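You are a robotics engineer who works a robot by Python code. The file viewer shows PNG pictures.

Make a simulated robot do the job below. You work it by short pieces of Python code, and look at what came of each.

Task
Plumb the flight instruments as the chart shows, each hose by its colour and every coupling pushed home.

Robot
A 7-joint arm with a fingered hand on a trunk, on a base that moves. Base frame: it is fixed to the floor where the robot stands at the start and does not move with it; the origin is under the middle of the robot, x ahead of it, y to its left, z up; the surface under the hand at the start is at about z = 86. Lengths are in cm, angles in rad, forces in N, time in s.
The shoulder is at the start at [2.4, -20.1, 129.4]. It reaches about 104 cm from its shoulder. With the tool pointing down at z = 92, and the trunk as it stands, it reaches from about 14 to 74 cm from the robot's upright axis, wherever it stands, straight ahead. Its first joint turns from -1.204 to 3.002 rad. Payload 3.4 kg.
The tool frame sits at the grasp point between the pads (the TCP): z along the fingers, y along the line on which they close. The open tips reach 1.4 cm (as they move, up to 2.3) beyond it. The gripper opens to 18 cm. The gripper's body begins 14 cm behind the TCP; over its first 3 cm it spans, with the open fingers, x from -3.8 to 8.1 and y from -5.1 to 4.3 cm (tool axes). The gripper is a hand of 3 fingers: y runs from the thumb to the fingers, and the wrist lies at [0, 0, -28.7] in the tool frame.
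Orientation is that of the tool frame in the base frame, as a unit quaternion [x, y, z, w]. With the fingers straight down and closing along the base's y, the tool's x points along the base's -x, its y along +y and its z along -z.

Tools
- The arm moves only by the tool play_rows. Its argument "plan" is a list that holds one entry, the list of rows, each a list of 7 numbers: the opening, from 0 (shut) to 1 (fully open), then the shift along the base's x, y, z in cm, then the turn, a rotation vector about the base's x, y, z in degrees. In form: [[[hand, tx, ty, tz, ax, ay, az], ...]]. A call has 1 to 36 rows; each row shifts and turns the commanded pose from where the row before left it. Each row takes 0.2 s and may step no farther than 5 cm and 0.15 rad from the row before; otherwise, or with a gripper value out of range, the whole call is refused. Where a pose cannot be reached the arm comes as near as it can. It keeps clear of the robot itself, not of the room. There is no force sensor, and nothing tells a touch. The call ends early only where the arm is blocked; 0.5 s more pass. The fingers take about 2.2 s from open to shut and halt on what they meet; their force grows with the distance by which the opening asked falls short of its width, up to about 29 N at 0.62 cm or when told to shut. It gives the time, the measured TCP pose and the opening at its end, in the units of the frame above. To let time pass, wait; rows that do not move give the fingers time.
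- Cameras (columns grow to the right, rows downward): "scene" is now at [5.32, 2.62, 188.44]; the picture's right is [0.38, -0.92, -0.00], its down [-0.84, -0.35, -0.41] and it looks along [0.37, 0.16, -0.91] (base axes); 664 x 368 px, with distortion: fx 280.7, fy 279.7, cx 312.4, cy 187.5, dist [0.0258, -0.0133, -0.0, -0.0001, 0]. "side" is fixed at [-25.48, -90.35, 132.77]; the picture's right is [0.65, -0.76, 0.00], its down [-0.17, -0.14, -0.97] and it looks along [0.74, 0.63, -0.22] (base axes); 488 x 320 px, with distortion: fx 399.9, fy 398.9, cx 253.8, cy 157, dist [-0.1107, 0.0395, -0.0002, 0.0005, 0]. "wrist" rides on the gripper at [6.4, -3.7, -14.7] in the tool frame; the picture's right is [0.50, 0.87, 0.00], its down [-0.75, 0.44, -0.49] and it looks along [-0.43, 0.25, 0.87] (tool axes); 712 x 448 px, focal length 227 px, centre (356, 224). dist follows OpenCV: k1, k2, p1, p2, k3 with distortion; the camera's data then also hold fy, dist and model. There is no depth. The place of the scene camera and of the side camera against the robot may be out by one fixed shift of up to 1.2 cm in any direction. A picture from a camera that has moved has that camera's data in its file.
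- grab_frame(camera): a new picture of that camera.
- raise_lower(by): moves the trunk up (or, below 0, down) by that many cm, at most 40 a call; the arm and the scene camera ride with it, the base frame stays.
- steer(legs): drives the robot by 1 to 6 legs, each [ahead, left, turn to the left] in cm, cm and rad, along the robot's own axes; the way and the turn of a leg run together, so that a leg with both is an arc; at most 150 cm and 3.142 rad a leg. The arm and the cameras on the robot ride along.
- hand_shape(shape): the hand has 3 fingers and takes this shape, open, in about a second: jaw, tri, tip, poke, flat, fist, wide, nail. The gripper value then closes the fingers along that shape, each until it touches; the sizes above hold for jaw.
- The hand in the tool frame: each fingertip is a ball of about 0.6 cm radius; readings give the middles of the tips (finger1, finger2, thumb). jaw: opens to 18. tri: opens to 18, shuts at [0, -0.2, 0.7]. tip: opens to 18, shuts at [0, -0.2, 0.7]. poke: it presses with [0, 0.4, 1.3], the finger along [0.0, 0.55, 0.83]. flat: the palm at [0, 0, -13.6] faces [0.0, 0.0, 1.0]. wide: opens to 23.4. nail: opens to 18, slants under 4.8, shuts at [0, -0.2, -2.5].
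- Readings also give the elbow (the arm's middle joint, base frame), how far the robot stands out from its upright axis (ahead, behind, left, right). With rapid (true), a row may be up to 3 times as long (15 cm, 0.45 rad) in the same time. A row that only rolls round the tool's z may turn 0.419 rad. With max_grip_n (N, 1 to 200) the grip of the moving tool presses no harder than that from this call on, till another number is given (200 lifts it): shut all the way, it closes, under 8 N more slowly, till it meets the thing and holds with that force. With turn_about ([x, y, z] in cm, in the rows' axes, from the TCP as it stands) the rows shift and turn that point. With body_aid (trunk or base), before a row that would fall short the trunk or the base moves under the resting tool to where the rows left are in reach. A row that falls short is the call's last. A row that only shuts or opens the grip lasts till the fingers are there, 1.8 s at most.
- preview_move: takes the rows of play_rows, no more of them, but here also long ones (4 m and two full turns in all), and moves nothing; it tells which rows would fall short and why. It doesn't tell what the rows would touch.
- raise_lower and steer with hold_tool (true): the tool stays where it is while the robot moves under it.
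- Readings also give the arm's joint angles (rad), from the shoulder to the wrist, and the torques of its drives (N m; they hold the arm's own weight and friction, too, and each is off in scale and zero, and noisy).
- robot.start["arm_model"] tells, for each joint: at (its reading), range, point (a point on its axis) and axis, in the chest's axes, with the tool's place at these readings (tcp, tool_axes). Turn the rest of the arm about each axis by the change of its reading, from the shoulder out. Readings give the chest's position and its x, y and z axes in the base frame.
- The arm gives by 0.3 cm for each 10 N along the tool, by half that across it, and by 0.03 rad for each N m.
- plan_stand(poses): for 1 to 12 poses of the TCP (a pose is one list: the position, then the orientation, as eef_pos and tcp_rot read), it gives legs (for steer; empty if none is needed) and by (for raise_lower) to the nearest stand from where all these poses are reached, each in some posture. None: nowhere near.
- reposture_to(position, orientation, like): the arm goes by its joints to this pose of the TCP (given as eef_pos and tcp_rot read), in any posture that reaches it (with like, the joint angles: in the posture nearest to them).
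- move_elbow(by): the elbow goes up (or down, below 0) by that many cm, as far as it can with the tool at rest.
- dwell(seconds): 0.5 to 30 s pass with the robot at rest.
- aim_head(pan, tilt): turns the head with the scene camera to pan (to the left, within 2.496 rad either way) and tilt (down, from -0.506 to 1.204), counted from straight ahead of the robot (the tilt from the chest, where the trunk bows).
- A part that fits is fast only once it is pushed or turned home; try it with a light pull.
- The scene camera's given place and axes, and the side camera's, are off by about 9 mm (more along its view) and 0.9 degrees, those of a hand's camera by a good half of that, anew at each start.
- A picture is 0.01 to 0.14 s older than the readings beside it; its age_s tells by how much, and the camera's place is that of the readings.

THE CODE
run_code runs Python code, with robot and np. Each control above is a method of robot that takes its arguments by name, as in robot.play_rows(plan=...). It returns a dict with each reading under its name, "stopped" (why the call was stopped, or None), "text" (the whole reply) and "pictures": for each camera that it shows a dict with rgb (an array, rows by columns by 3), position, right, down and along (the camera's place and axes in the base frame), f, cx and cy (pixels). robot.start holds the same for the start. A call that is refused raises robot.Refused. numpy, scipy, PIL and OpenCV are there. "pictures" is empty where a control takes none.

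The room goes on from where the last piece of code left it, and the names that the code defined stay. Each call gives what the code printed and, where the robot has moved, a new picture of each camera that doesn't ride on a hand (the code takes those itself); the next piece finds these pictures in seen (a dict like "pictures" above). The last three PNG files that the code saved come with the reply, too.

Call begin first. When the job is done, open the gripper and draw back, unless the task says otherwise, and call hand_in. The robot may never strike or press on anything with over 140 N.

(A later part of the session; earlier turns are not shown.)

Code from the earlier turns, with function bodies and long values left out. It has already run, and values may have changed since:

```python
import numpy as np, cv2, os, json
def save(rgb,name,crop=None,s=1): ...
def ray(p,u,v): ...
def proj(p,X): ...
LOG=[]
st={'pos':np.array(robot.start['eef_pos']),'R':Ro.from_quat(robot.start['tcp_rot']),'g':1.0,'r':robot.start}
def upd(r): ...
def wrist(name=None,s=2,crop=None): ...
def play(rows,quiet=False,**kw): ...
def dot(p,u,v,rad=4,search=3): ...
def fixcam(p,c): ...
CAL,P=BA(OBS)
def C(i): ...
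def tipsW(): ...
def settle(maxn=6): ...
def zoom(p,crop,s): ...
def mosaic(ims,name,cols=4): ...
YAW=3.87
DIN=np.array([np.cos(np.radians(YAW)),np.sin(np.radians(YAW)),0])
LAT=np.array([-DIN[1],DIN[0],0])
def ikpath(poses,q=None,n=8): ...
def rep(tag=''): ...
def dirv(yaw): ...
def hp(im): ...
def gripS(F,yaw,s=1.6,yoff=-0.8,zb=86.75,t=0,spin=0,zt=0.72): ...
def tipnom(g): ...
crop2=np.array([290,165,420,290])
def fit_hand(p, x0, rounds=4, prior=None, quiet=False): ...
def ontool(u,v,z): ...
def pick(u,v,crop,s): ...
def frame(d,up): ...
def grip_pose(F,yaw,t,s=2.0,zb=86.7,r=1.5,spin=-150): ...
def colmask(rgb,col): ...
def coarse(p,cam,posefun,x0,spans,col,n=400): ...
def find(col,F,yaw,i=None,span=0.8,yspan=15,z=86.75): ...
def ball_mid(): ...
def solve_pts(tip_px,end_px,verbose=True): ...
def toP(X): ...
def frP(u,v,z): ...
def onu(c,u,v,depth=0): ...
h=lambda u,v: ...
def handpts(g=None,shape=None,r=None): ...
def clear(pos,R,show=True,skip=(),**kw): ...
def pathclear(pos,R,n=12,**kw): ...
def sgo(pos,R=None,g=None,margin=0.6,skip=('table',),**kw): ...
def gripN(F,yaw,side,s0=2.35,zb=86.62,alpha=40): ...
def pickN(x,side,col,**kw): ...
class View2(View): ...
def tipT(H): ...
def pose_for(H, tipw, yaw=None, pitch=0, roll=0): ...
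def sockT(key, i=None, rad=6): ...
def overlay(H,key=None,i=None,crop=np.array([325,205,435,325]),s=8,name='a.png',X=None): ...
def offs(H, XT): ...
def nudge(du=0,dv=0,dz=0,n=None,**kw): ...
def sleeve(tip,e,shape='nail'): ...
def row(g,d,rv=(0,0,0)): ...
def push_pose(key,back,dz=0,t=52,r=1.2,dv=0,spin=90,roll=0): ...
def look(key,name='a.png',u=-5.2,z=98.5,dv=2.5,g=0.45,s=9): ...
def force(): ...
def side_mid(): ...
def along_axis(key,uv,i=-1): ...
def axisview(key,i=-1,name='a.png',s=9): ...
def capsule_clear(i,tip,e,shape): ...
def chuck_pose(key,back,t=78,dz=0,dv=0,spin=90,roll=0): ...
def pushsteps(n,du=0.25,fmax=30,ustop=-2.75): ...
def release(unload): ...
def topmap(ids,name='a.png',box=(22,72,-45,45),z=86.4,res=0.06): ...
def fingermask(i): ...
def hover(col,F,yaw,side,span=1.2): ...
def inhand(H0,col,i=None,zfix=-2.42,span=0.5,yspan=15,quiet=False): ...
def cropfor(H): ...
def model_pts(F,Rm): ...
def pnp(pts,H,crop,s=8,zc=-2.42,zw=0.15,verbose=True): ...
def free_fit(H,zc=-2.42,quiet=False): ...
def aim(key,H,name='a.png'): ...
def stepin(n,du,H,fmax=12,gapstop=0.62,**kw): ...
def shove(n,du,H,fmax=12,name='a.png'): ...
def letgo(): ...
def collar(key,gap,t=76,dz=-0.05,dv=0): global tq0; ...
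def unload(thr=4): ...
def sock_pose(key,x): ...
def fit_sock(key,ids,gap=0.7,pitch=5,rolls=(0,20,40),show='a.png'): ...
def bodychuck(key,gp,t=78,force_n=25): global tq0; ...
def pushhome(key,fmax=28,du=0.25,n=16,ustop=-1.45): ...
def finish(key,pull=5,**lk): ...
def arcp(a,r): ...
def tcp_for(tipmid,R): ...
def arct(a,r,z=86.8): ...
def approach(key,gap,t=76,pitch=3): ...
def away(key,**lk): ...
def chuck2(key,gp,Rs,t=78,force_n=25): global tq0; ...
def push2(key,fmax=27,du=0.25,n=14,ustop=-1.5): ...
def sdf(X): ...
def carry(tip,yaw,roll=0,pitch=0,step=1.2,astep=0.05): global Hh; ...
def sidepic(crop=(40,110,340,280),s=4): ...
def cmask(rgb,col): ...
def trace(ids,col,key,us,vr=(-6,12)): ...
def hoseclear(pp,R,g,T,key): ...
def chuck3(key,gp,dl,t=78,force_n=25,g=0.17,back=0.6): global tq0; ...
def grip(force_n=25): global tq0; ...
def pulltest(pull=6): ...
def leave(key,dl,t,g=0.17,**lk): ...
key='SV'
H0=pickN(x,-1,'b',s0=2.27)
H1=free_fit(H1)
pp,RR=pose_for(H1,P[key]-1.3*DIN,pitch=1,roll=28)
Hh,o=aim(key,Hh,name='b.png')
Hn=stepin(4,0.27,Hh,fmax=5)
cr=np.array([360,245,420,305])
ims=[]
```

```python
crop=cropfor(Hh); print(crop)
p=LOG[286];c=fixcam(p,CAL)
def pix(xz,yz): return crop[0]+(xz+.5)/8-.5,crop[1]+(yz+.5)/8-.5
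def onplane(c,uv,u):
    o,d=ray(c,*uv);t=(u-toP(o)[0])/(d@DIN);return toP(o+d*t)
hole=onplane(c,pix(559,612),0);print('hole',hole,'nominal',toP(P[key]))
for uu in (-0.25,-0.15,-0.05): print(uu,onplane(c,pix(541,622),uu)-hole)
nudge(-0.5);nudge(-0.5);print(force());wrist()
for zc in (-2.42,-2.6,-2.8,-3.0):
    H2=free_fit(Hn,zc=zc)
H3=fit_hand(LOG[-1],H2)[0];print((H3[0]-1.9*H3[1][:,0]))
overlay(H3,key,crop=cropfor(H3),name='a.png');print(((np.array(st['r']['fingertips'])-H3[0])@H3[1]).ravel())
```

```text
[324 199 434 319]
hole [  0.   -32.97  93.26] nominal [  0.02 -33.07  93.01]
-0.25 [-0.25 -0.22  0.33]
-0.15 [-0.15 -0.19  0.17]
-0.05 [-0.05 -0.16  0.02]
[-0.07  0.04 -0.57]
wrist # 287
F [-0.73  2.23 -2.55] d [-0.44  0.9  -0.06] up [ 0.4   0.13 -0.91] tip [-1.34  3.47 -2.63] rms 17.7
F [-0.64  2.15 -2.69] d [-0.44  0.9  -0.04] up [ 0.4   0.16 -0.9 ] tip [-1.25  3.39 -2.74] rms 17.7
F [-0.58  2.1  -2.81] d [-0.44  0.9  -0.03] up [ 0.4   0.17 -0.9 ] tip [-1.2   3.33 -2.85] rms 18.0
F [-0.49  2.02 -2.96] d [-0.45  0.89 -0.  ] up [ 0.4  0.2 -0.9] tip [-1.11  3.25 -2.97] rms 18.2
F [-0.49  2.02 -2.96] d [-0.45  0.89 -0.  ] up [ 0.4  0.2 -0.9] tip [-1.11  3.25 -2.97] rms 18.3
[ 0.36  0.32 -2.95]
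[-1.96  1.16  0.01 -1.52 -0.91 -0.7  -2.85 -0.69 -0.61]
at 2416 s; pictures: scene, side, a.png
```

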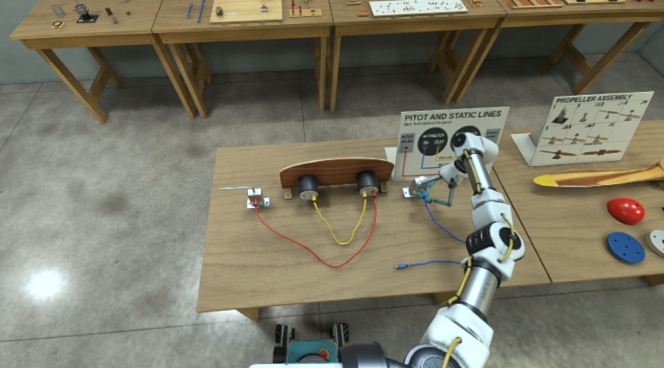

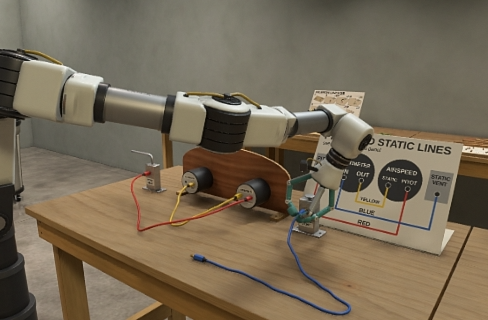

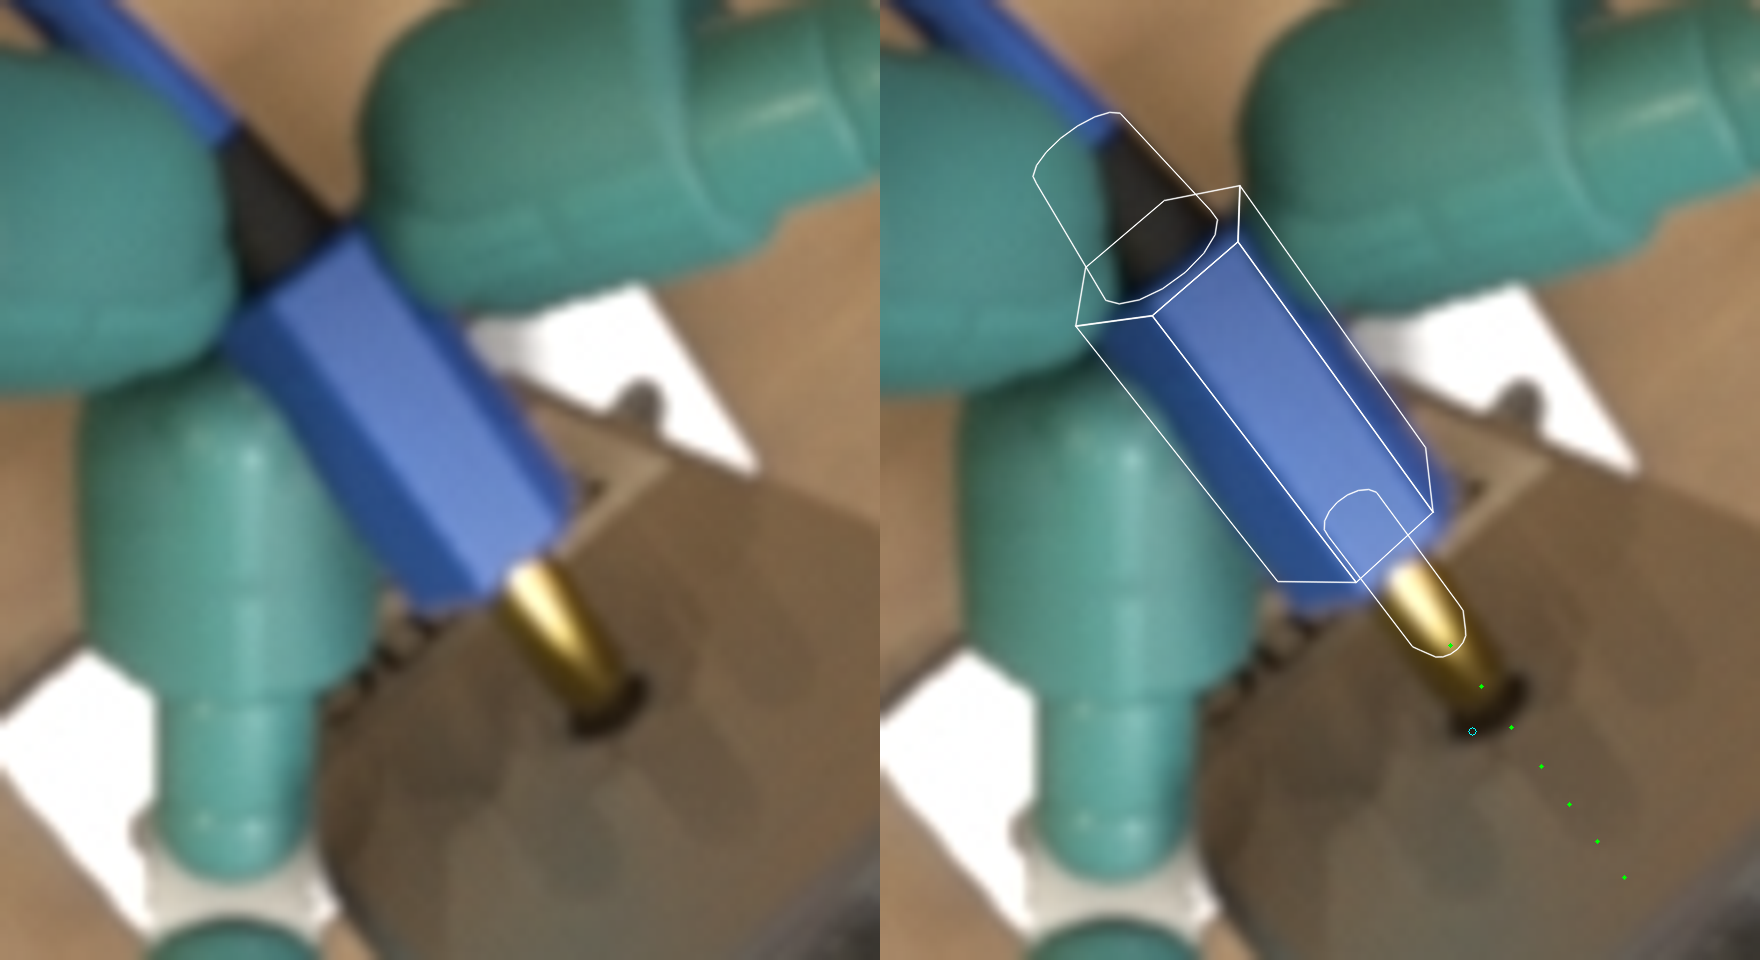

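```python
ia=len(LOG)
sgo(st['pos']-4*DIN,step=0.8,quiet=True,margin=0.1)
Hh=H0 if False else (np.array([-0.76,2.29,-2.42]),frame(np.array([-0.42,0.91,0])/np.hypot(.42,.91),np.array([0,0,-1.])))
carry([54,-31,89],32,roll=0,step=0.8)
dz=tipsW()[:,2].mean()-86.95
sgo(st['pos']-[0,0,dz],step=0.4,quiet=True);wrist();print(tipsW()[:,2])
play([row(0.1,[0,0,0])]*3+[row(0.18,[0,0,0])]*3+[row(0.25,[0,0,0])]*3,quiet=True);upd(robot.dwell(seconds=1.5));wrist()
sgo(st['pos']+[0,0,2.5],step=0.6,quiet=True);wrist('w.png')
save(np.hstack([zoom(LOG[i],crop2,3.2) for i in range(ia,len(LOG))]),'a.png')
x,im=find('b',np.array([54,-31])-1.5*dirv(32)[:2],40,span=2,yspan=25);mosaic(im,'b.png',1)
```

```text
wrist # 288
w 1.14 [ 1.34  0.73 -2.41 -0.81  0.15 -2.73 -0.02 -0.9  -2.76] elbow [16.58, -44.89, 121.97] q [ 1.1   1.17 -1.31  1.8   1.34 -1.42 -0.37]
wrist # 289
[86.71 86.97 87.08]
wrist # 290
wrist # 291
[ 52.67 -30.65  86.75  43.8    0.01  -0.19] rms 13.263363194326068
at 2442 s; pictures: scene, side, w.png, a.png, b.png
```

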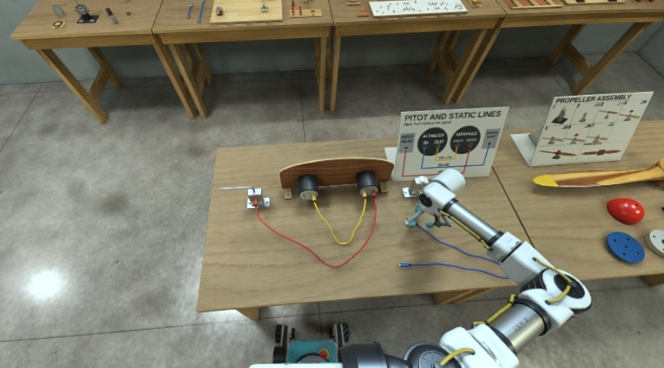

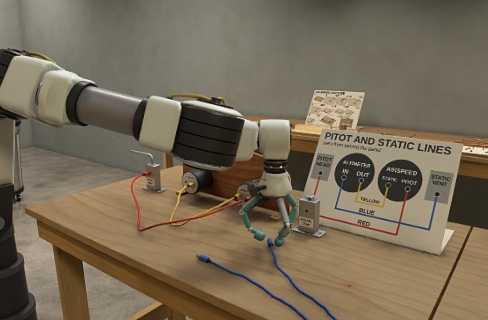

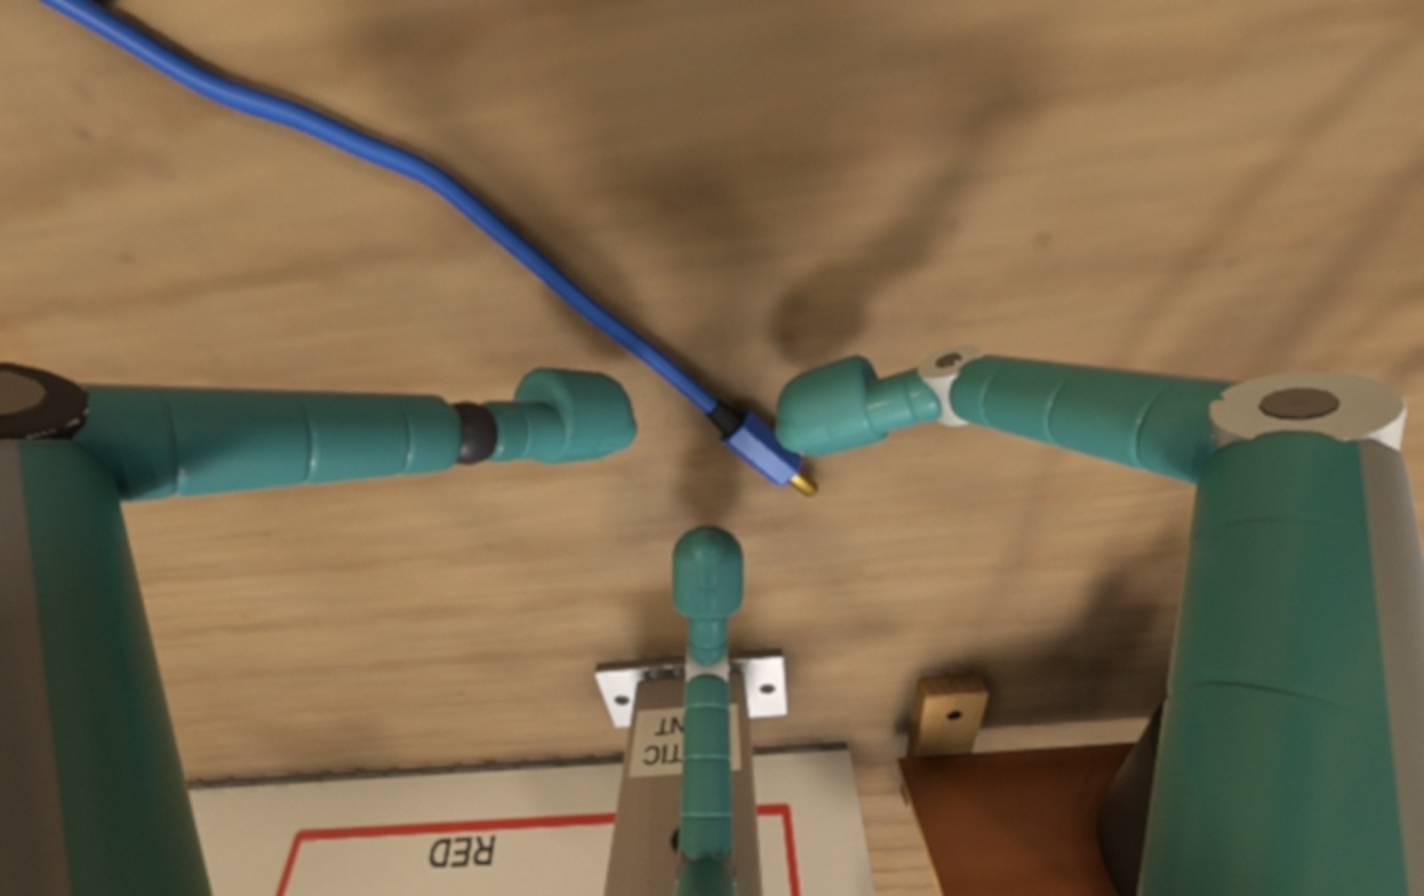

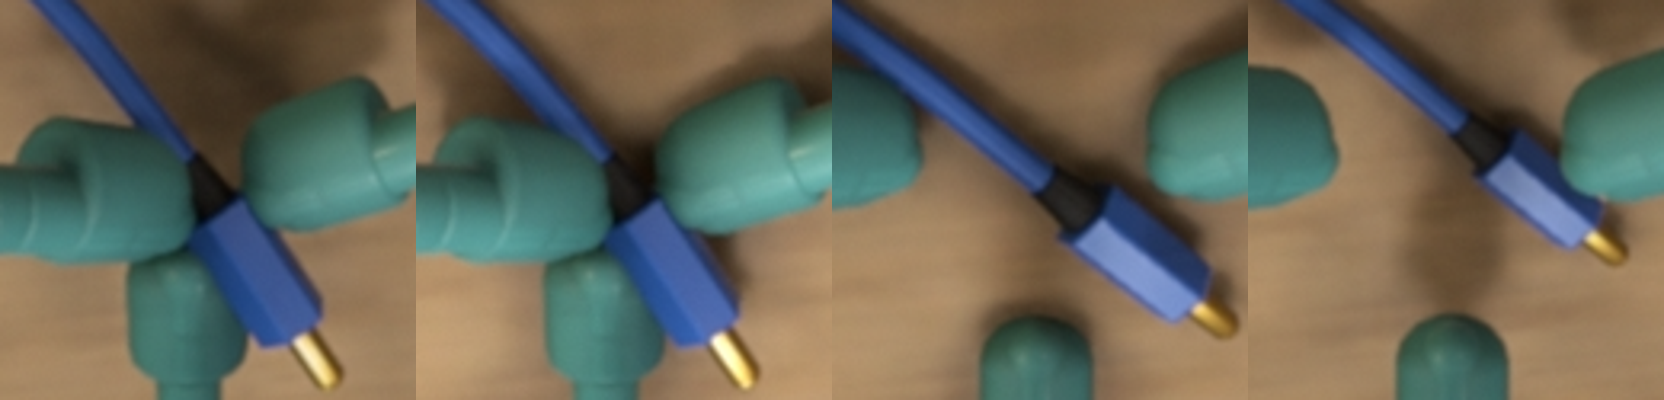

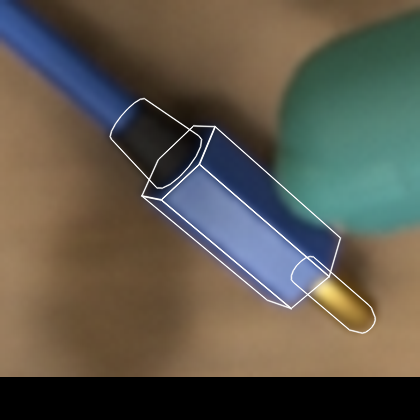

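```python
play([row(0.18,[0,0,0])]*2,max_grip_n=20,quiet=True)
x=hover('b',x[:2],x[3],-1);H0=pickN(x,-1,'b',s0=2.2);Hh,im=inhand(H0,'b');save(im,'b.png')
```

```text
t 2448.9 pos [ 51.23 -32.39  86.47] err [0.08 0.07 0.13] [-0.14 -0.09  0.08] w 3.23 q [ 1.11  1.16 -1.34  1.81  1.33 -1.42 -0.47] settle 6
wrist # 292
[ 52.7  -30.54  86.77  44.21   1.02  -1.33] rms 12.812318546559796
down w 3.2 tips [ 1.87  1.05 -2.47 -2.03  1.11 -2.52  0.02 -2.22 -2.47] z [86.79 86.82 86.77] pos [ 51.3  -32.17  84.31] tq [14.88  5.44 10.24  2.28 -0.54  0.02  0.03]
wrist # 293
shut w 1.55 tips [ 1.26  0.82 -2.49 -1.24  0.64 -2.51 -0.08 -1.28 -2.61] z [86.72 86.73 86.83] pos [ 51.23 -32.17  84.22] tq [15.79  6.59 10.52  1.16 -0.86 -0.17  0.15]
wrist # 294
lift w 1.54 tips [ 1.26  0.82 -2.49 -1.24  0.64 -2.51 -0.08 -1.28 -2.61] z [89.63 89.64 89.74] pos [ 51.2  -32.09  87.13] tq [15.98  5.31 10.92  1.82 -0.82 -0.07 -0.05]
wrist # 295
F [-0.69  2.1  -2.42] d [-0.43  0.9   0.  ] roll -1.3 tip [-1.33  3.45 -2.42] tips in plug frame [-1.98  1.22  0.1  -1.08 -1.12  0.06 -3.31 -0.89  0.17]
at 2465 s; pictures: scene, side, a.png, b.png
```

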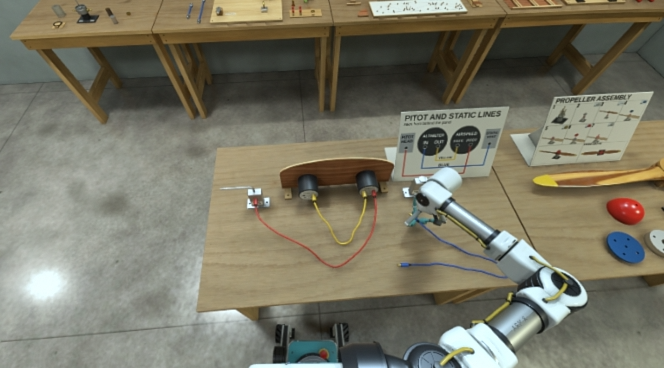

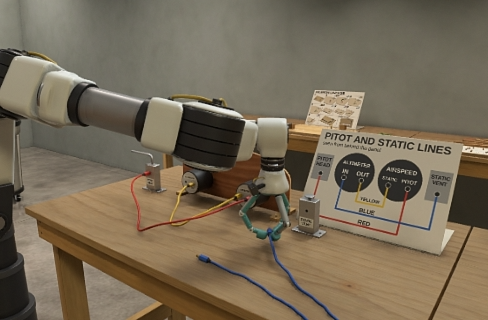

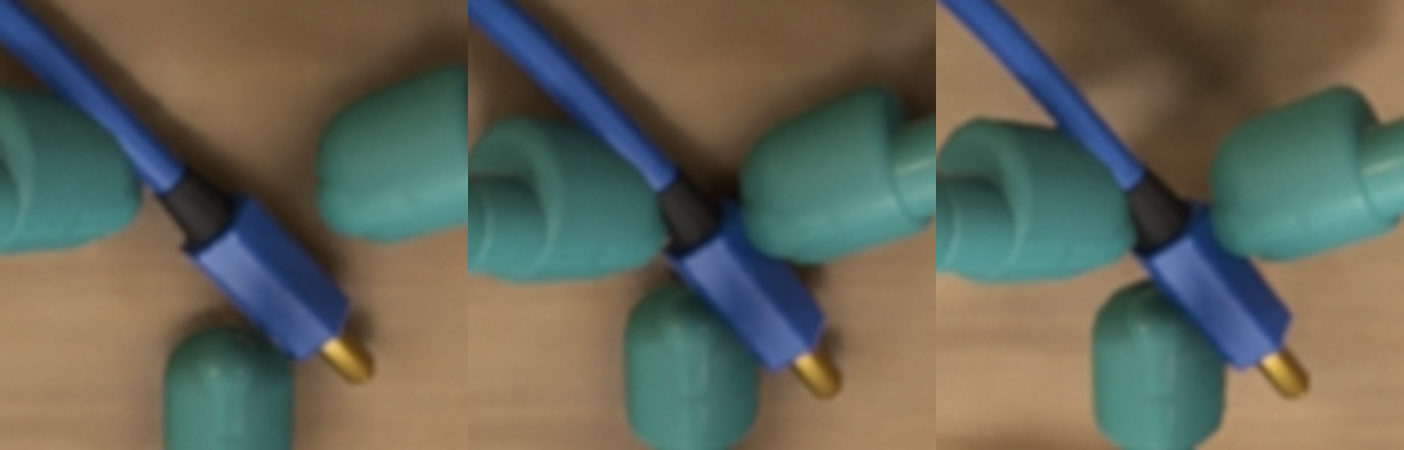

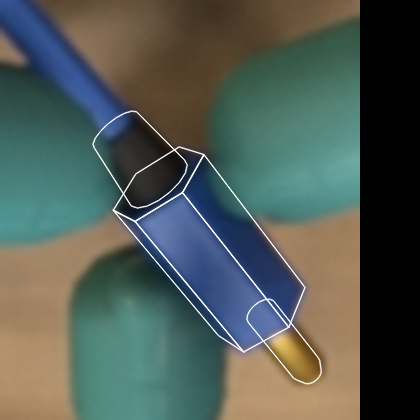

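```python
for roll in (24,30,36):
    pp,RR=pose_for(Hh,P[key]+0.7*DIN,pitch=2,roll=roll);print(roll,end=' ');clear(pp,RR,g=0.03)
carry(P[key]-4*DIN,YAW,roll=31,pitch=2,step=0.9,astep=0.04);H1=free_fit(Hh)
pp,RR=pose_for(H1,P[key]-1.3*DIN,pitch=1.5,roll=31);sgo(pp,RR,step=0.6,astep=0.03,fix=1,margin=0.3)
Hh,o=aim(key,H1)
nudge(o[0]-0.55,o[1],o[2]);Hh,o=aim(key,Hh,name='b.png');rep()
```

```text
24 clear [(-0.01, 'SV', 'f20'), (1.45, 'knob', 'f20'), (5.67, 'chart', 'f22'), (5.95, 'table', 'th0')]
30 clear [(0.06, 'SV', 'f20'), (1.77, 'knob', 'f20'), (5.65, 'chart', 'f22'), (5.87, 'table', 'f20')]
36 clear [(0.11, 'SV', 'f20'), (2.05, 'knob', 'f20'), (5.62, 'chart', 'f22'), (5.8, 'table', 'f20')]
wrist # 296
w 1.51 [ 1.26  0.82 -2.49 -1.22  0.65 -2.61 -0.08 -1.28 -2.61] elbow [20.01, -43.23, 121.42] q [ 1.15  1.07 -1.16  1.21  1.9  -1.48 -0.46]
F [-0.65  2.12 -2.41] d [-0.41  0.91  0.  ] up [ 0.07  0.04 -1.  ] tip [-1.22  3.38 -2.41] rms 14.4
t 2479.9 pos [ 58.56 -34.44  90.67] err [-0.13 -0.03 -0.02] [ 0.1  -0.09 -0.05] w 1.51 q [ 1.18  0.99 -1.15  1.07  1.88 -1.52 -0.48] settle 2
wrist # 297
F [-0.65  2.12 -2.41] d [-0.41  0.91  0.  ] up [ 0.07  0.04 -1.  ] tip [-1.22  3.38 -2.41] rms 14.7
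dot pred [399.02 284.46] seen [401.68 284.42   0.74]
hole-tip (u,v,z) [ 1.36  0.07 -0.07] plug dir (v,z) deg [-0.05  1.59]
tips in plug frame [-1.97  1.2   0.17 -1.11 -1.14  0.1  -3.33 -0.89  0.11] pitch in hand -0.2
wrist # 298
F [-0.63  2.14 -2.48] d [-0.41  0.91 -0.02] up [ 0.08  0.01 -1.  ] tip [-1.19  3.4  -2.52] rms 12.6
dot pred [392.96 278.57] seen [395.66 277.43   0.73]
hole-tip (u,v,z) [ 0.52  0.06 -0.14] plug dir (v,z) deg [-0.49  3.22]
tips in plug frame [-1.97  1.19  0.15 -1.12 -1.15  0.07 -3.34 -0.89  0.14] pitch in hand 1.4
 w 1.51 tips [ 1.26  0.82 -2.49 -1.22  0.65 -2.61 -0.08 -1.28 -2.61] z [93.57 92.49 92.55] pos [ 59.47 -34.37  90.66] tq [20.48  5.18  8.69  1.71 -0.2  -0.16  0.06]
at 2484 s; pictures: scene, side, a.png, b.png
```

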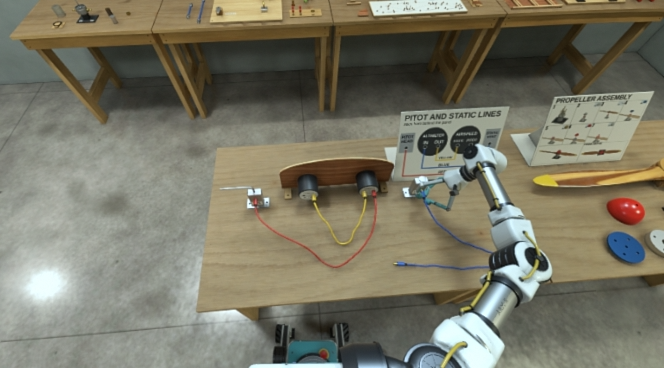

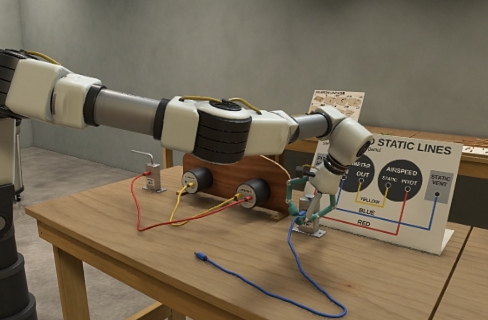

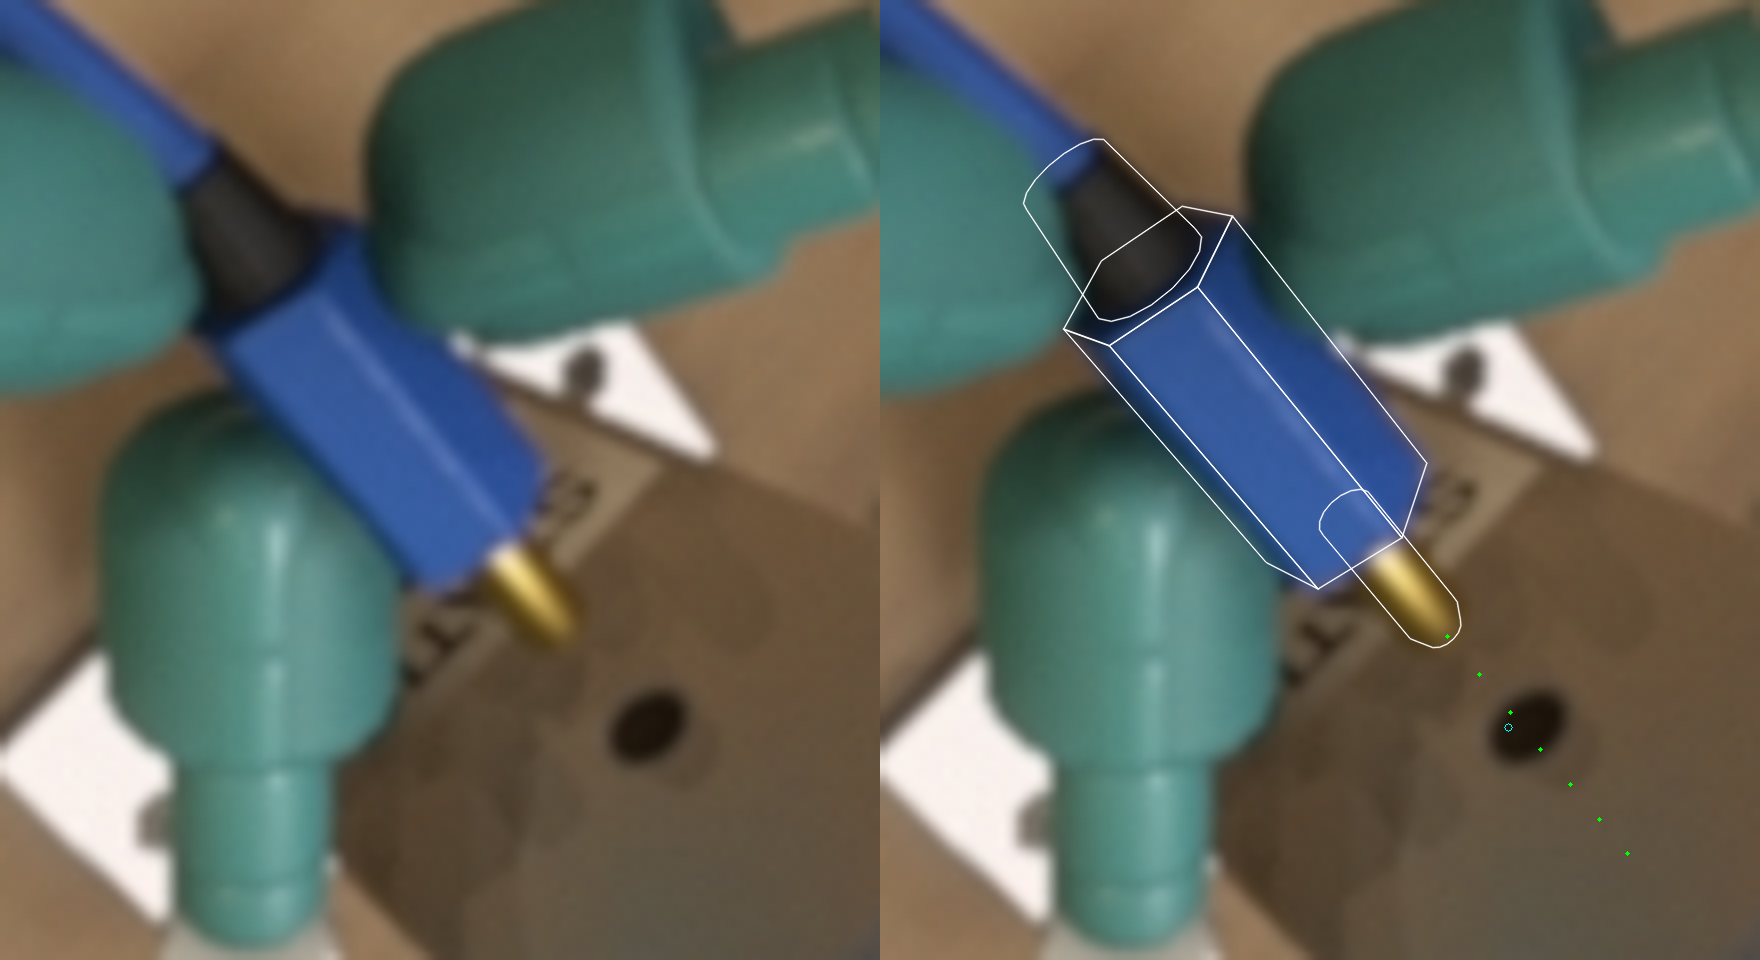

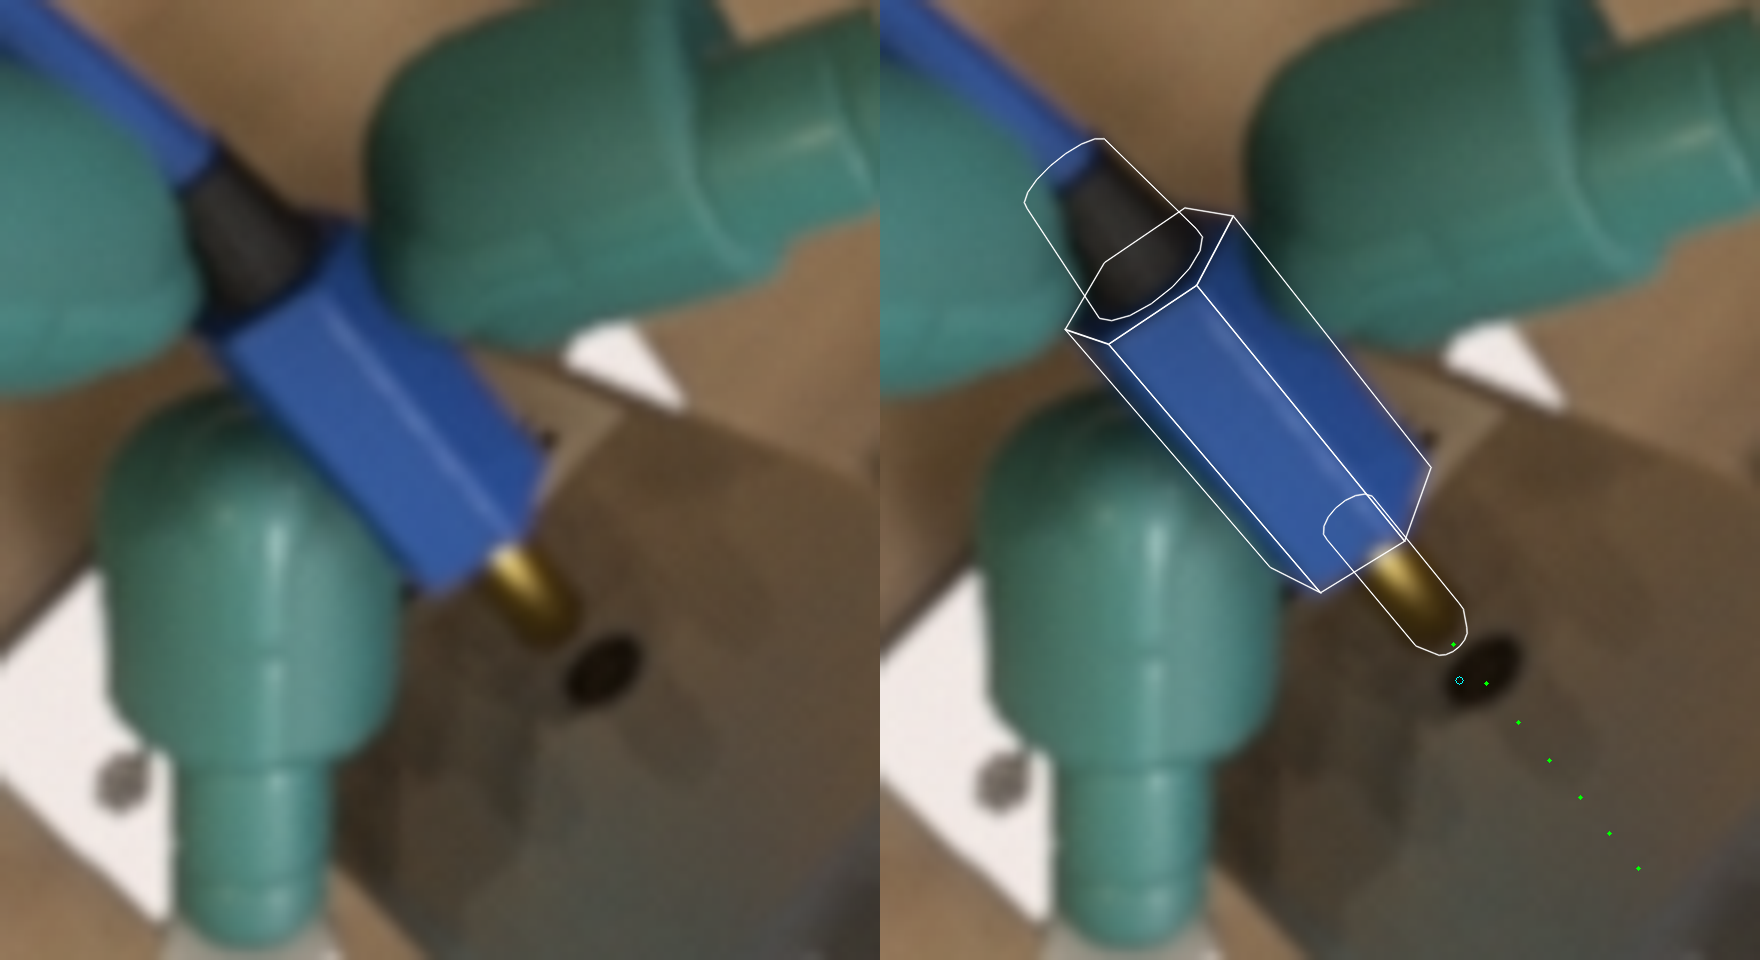

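```python
rays=[]
for i in (210,211,213,216,218,237,240,243,255,265,279,280,281,282,296,297,298):
    p=LOG[i];c=C(i);uv=proj(c,P['SV'])
    if not(10<uv[0]<700 and 10<uv[1]<438): continue
    dist=np.linalg.norm(P['SV']-c['position'])
    try: q=dot(p,*uv,rad=max(4,int(6*14/dist+1)),search=3)
    except Exception as e: print(i,e);continue
    o,d=ray(c,q[0],q[1]);d=d/np.linalg.norm(d);rays.append((i,o,d));print(i,np.round(uv,1),np.round(q,2),'dist',round(dist,1),'dir',np.round([d@DIN,d@LAT,d[2]],2),'on u=0',onplane(c,q[:2],0.0))
def tri(rs):
    A=sum(np.eye(3)-np.outer(d,d) for _,o,d in rs);b=sum((np.eye(3)-np.outer(d,d))@o for _,o,d in rs);return np.linalg.solve(A,b)
X=tri(rays);print(toP(X),toP(P['SV']),[round(np.linalg.norm(np.cross(X-o,d)),2) for _,o,d in rays])
```

```text
210 [282.6 372.8] [283.3  372.61   0.4 ] dist 44.4 dir [ 0.56 -0.66 -0.49] on u=0 [  0.   -32.89  93.04]
211 [310.2 394.8] [311.41 394.27   0.57] dist 34.1 dir [ 0.61 -0.64 -0.47] on u=0 [  0.   -32.87  93.02]
213 [490.2 389.2] [493.11 388.97   0.7 ] dist 25.7 dir [ 0.71 -0.6  -0.38] on u=0 [  0.   -32.77  93.13]
218 [486.1 360.4] [487.69 360.07   0.69] dist 24.7 dir [ 0.7  -0.56 -0.45] on u=0 [  0.   -32.89  93.08]
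237 [213.9 430.7] [214.84 429.18   0.63] dist 24.9 dir [ 0.52 -0.6  -0.61] on u=0 [  0.   -32.96  92.99]
240 [587.3  17.1] [590.09  15.84   0.64] dist 25.1 dir [ 0.65 -0.56 -0.52] on u=0 [ -0.   -33.22  92.96]
243 [629.7  77.4] [631.74  73.69   0.6 ] dist 24.0 dir [ 0.6  -0.67 -0.43] on u=0 [  0.   -33.08  93.22]
255 [593.6  44.2] [593.63  45.16   0.66] dist 25.6 dir [ 0.6  -0.57 -0.56] on u=0 [ -0.   -33.06  92.95]
265 [115.7 213.1] [118.17 213.11   0.7 ] dist 31.4 dir [ 0.75 -0.23 -0.63] on u=0 [  0.   -32.97  92.88]
279 [426.5 315.9] [429.23 315.96   0.7 ] dist 18.6 dir [ 0.77  0.09 -0.63] on u=0 [  0.   -32.94  93.19]
280 [426.5 316. ] [429.22 315.98   0.7 ] dist 18.6 dir [ 0.77  0.09 -0.63] on u=0 [ -0.   -32.94  93.19]
281 [401.4 294.5] [404.73 294.19   0.68] dist 15.5 dir [ 0.6   0.16 -0.79] on u=0 [  0.   -32.93  93.24]
282 [398.1 288.1] [399.04 285.49   0.66] dist 15.0 dir [ 0.56  0.16 -0.81] on u=0 [  0.  -32.9  92.9]
296 [415.6 306.1] [419.21 306.18   0.71] dist 17.8 dir [ 0.77  0.15 -0.62] on u=0 [  0.   -32.93  93.26]
297 [399.  284.5] [401.68 284.42   0.74] dist 15.9 dir [ 0.69  0.16 -0.71] on u=0 [  0.   -32.98  93.21]
298 [393.  278.6] [395.66 277.43   0.73] dist 15.3 dir [ 0.66  0.17 -0.73] on u=0 [  0.   -32.92  93.15]
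[ -0.02 -32.93  93.11] [  0.02 -33.07  93.01] [np.float64(0.08), np.float64(0.11), np.float64(0.13), np.float64(0.05), np.float64(0.07), np.float64(0.21), np.float64(0.18), np.float64(0.11), np.float64(0.16), np.float64(0.08), np.float64(0.08), np.float64(0.09), np.float64(0.1), np.float64(0.13), np.float64(0.09), np.float64(0.04)]
at 2484 s; pictures: none, as the robot has not moved
```

```python
P['SV']=np.array(frP(0.0,-32.94,93.09))
nudge(0.15,0.045,-0.09);tq0=np.array(st['r']['joint torques']);Hn=stepin(4,0.25,Hh,fmax=3.5)
cr=np.array([360,240,420,300]);mosaic([np.clip((zoom(LOG[i],cr,7)/150.)**0.7*255,0,255).astype(np.uint8) for i in range(299,len(LOG))],'b.png',4)
```

```text
wrist # 299
0 gap 1.78 shift [0. 0. 0.] F [ 0.08 -0.18  0.76] w 1.5 [ 1.26  0.82 -2.49 -1.25  0.52 -2.61 -0.08 -1.28 -2.61]
wrist # 300
1 gap 1.44 shift [-0.03 -0.04 -0.19] F [0.9  1.1  1.35] w 1.46 [ 1.37  0.78 -2.48 -1.06  0.3  -2.62 -0.08 -1.28 -2.61]
wrist # 301
2 gap 1.37 shift [-0.1  -0.04 -0.18] F [ 3.29  1.34 -0.42] w 1.43 [ 1.28  0.71 -2.5  -1.06  0.3  -2.62 -0.08 -1.28 -2.61]
at 2492 s; pictures: scene, side, a.png, b.png
```

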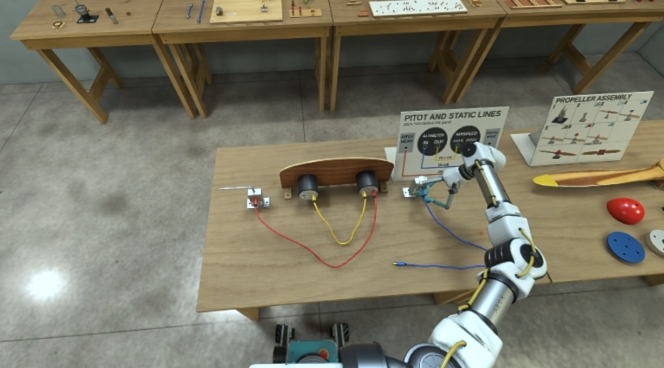

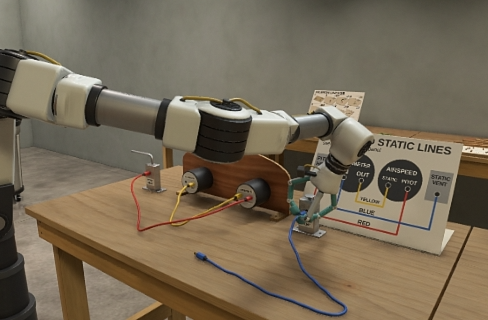

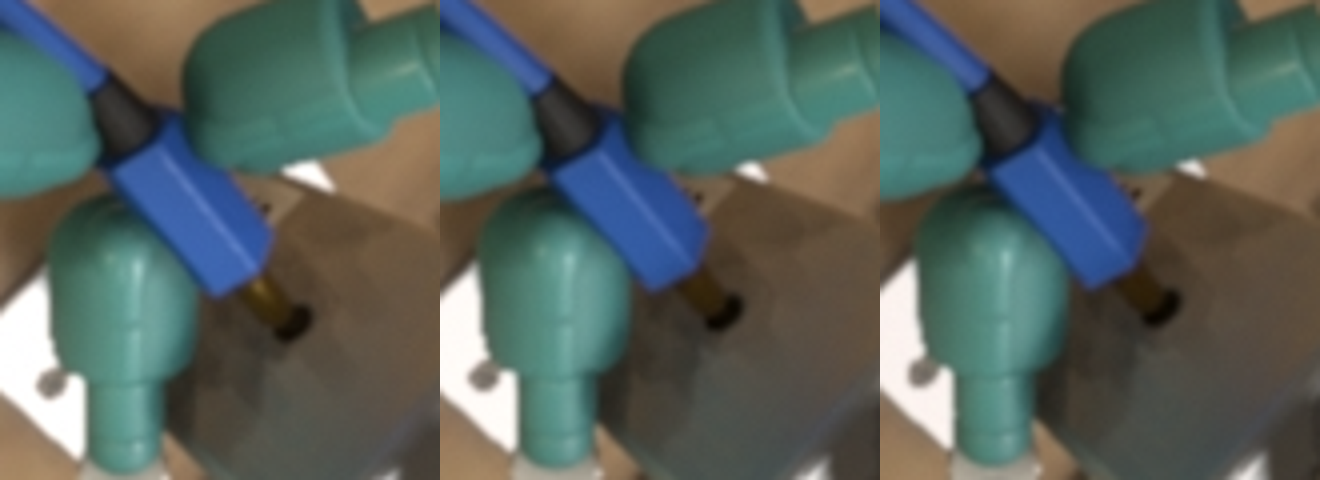

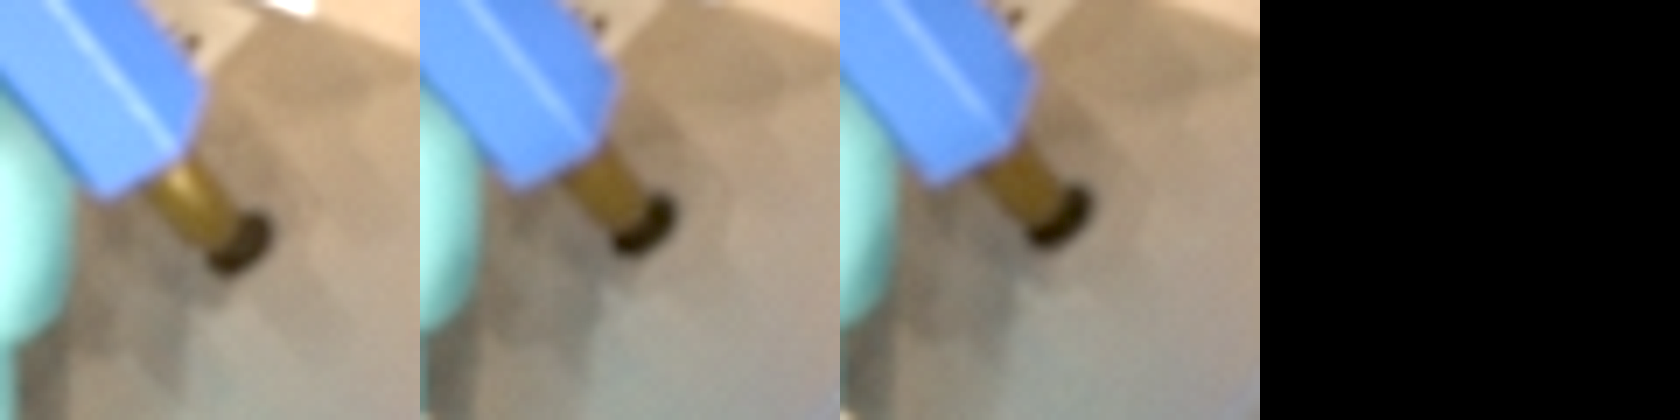

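```python
def pix2(x,y,k): return cr[0]+(x-420*k+.5)/7-.5,cr[1]+(y+.5)/7-.5
c=C(301);hole=onplane(c,pix2(1060,217,2),0)
for uu in (-0.25,-0.15): print(uu,onplane(c,pix2(1036,200,2),uu)-hole)
save(np.hstack([np.clip((zoom(LOG[i],np.array([375,255,405,285]),18)/130.)**0.7*255,0,255).astype(np.uint8) for i in (299,300,301)]),'a.png')
print(st['r']['fingertips'],Hn[0],Hn[1][:,0])
```

```text
-0.25 [-0.25 -0.05 -0.1 ]
-0.15 [-0.15 -0.02 -0.22]
[[1.28, 0.71, -2.5], [-1.06, 0.3, -2.62], [-0.08, -1.28, -2.61]] [-0.64  2.03 -2.31] [-0.44  0.9   0.06]
at 2492 s; pictures: a.png
```

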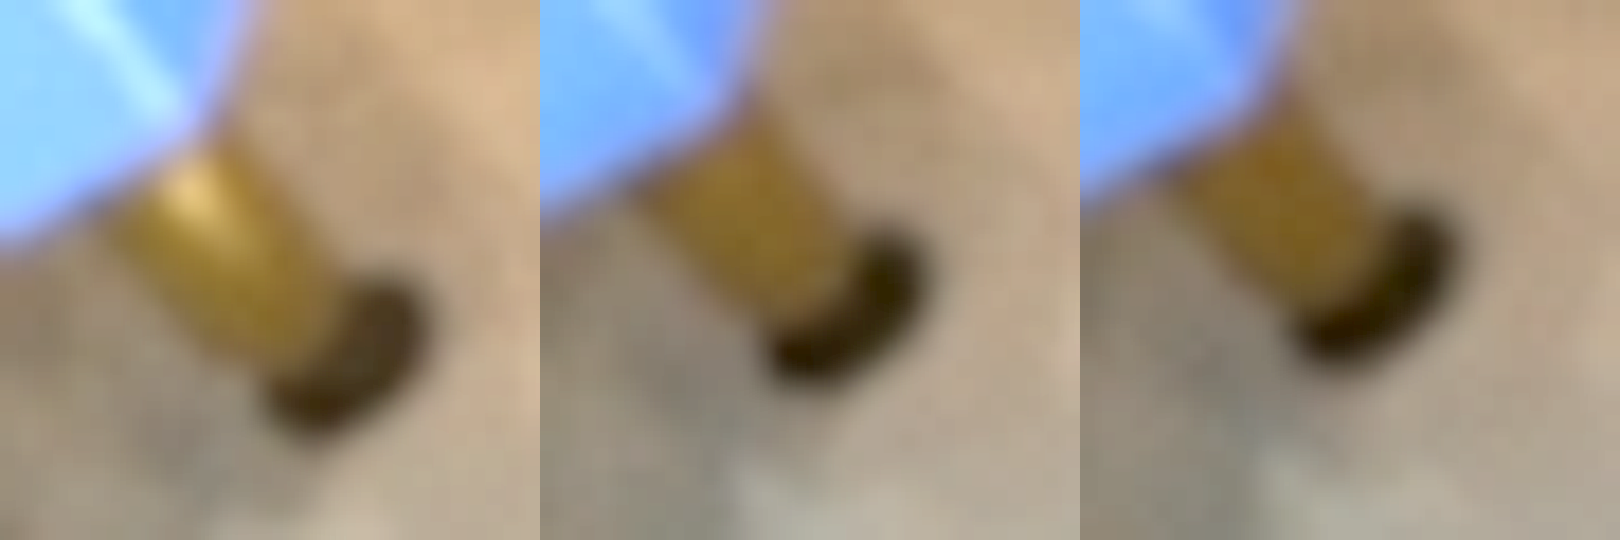

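```python
c=C(301);f=lambda x,y:(375+(x-1080+.5)/18-.5,255+(y+.5)/18-.5)
print(onplane(c,f(1325,268),0)-onplane(c,f(1372,282),0))
nudge(-0.55);nudge(0,0.07,0.24);wrist();ia=len(LOG)-1;tq0=np.array(st['r']['joint torques']);Hn=stepin(4,0.22,Hh,fmax=3.2)
mosaic([np.clip((zoom(LOG[i],np.array([370,250,410,290]),9)/130.)**0.7*255,0,255).astype(np.uint8) for i in range(ia,len(LOG))],'b.png',5)
```

```text
[-0.   -0.05 -0.23]
wrist # 302
wrist # 303
0 gap 1.53 shift [ 0.   0.  -0.2] F [ 0.18  0.64 -1.41] w 1.43 [ 1.24  0.77 -2.39 -1.17  0.39 -2.71 -0.08 -1.28 -2.61]
wrist # 304
1 gap 1.37 shift [-0.02 -0.04 -0.14] F [ 1.26  1.21 -0.75] w 1.42 [ 1.24  0.77 -2.39 -1.1   0.29 -2.7  -0.08 -1.28 -2.61]
wrist # 305
2 gap 1.25 shift [-0.06 -0.05 -0.19] F [ 2.71  1.41 -1.07] w 1.44 [ 1.24  0.77 -2.39 -0.95  0.22 -2.65 -0.08 -1.28 -2.61]
at 2506 s; pictures: scene, side, a.png, b.png
```

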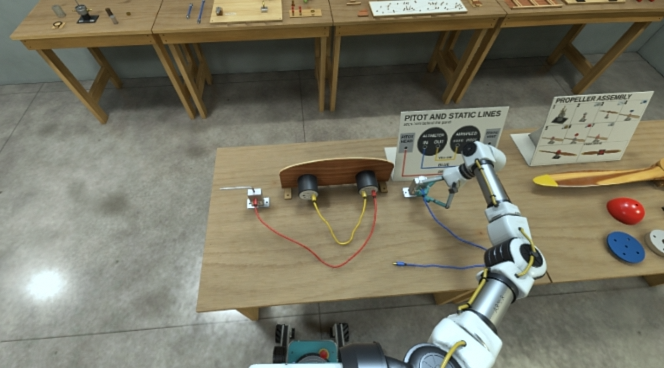

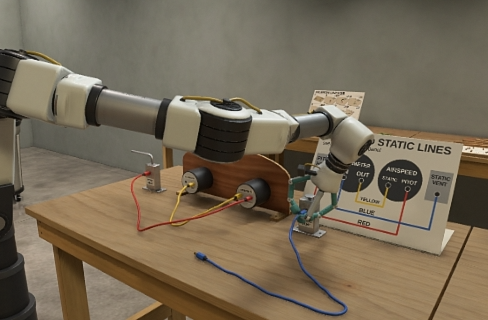

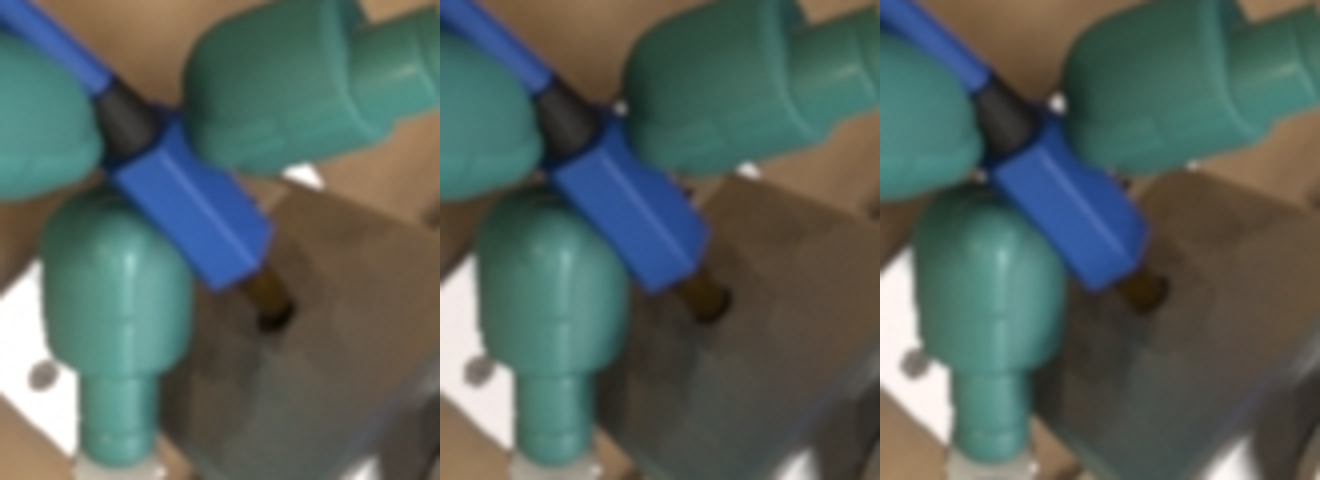

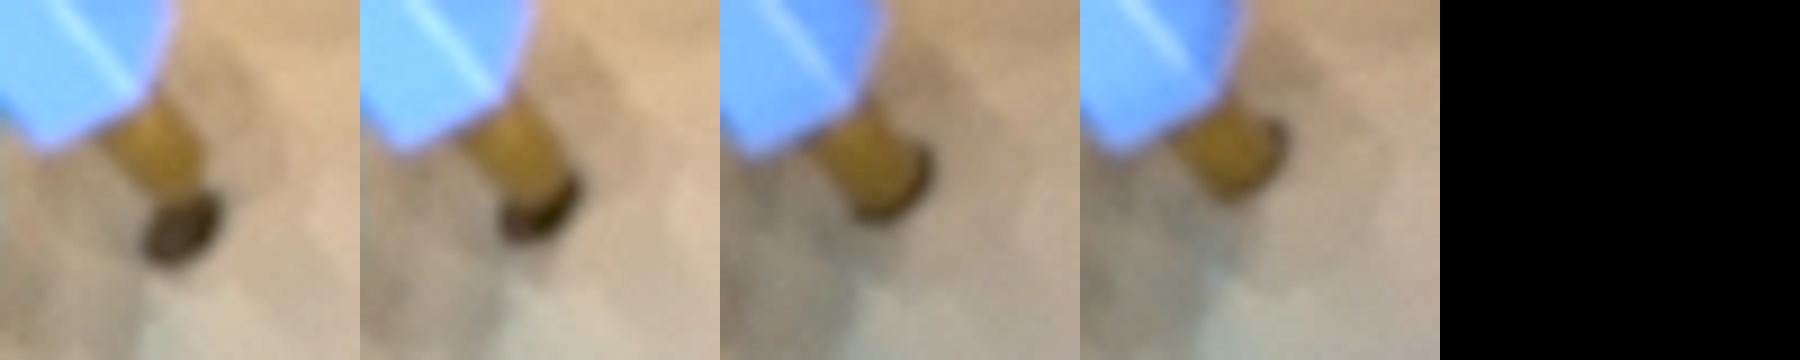

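```python
shove(2,0.22,Hh,fmax=6,name='b.png');play([row(0.0,[0,0,0])]*2,quiet=True,max_grip_n=7.5);settle();print(force());shove(5,0.23,Hh,fmax=10)
```

```text
wrist # 306
0 nominal gap 0.94 F [ 4.28  1.84 -1.4 ] w 1.38 tips u [-3.02 -2.65 -4.27] [ 1.28  0.73 -2.46 -1.01  0.08 -2.71 -0.08 -1.28 -2.61]
wrist # 307
1 nominal gap 0.88 F [ 5.98  2.11 -1.73] w 1.38 tips u [-2.96 -2.62 -4.21] [ 1.28  0.73 -2.46 -0.92  0.09 -2.82 -0.08 -1.28 -2.61]
[ 4.85  1.78 -1.22]
wrist # 308
0 nominal gap 0.76 F [ 7.23  2.55 -0.98] w 1.26 tips u [-3.04 -2.71 -3.94] [ 1.32  0.53 -2.41 -0.9  -0.13 -2.7   0.06 -1.04 -2.56]
wrist # 309
1 nominal gap 0.64 F [ 8.46  4.12 -0.36] w 1.2 tips u [-2.91 -2.63 -3.82] [ 1.35  0.55 -2.4  -0.83 -0.13 -2.77  0.06 -1.04 -2.56]
wrist # 310
2 nominal gap 0.3 F [10.95  3.72 -0.19] w 1.21 tips u [-2.73 -2.39 -3.48] [ 1.47  0.42 -2.33 -0.84 -0.24 -2.8   0.06 -1.04 -2.56]
at 2520 s; pictures: scene, side, b.png, a.png
```

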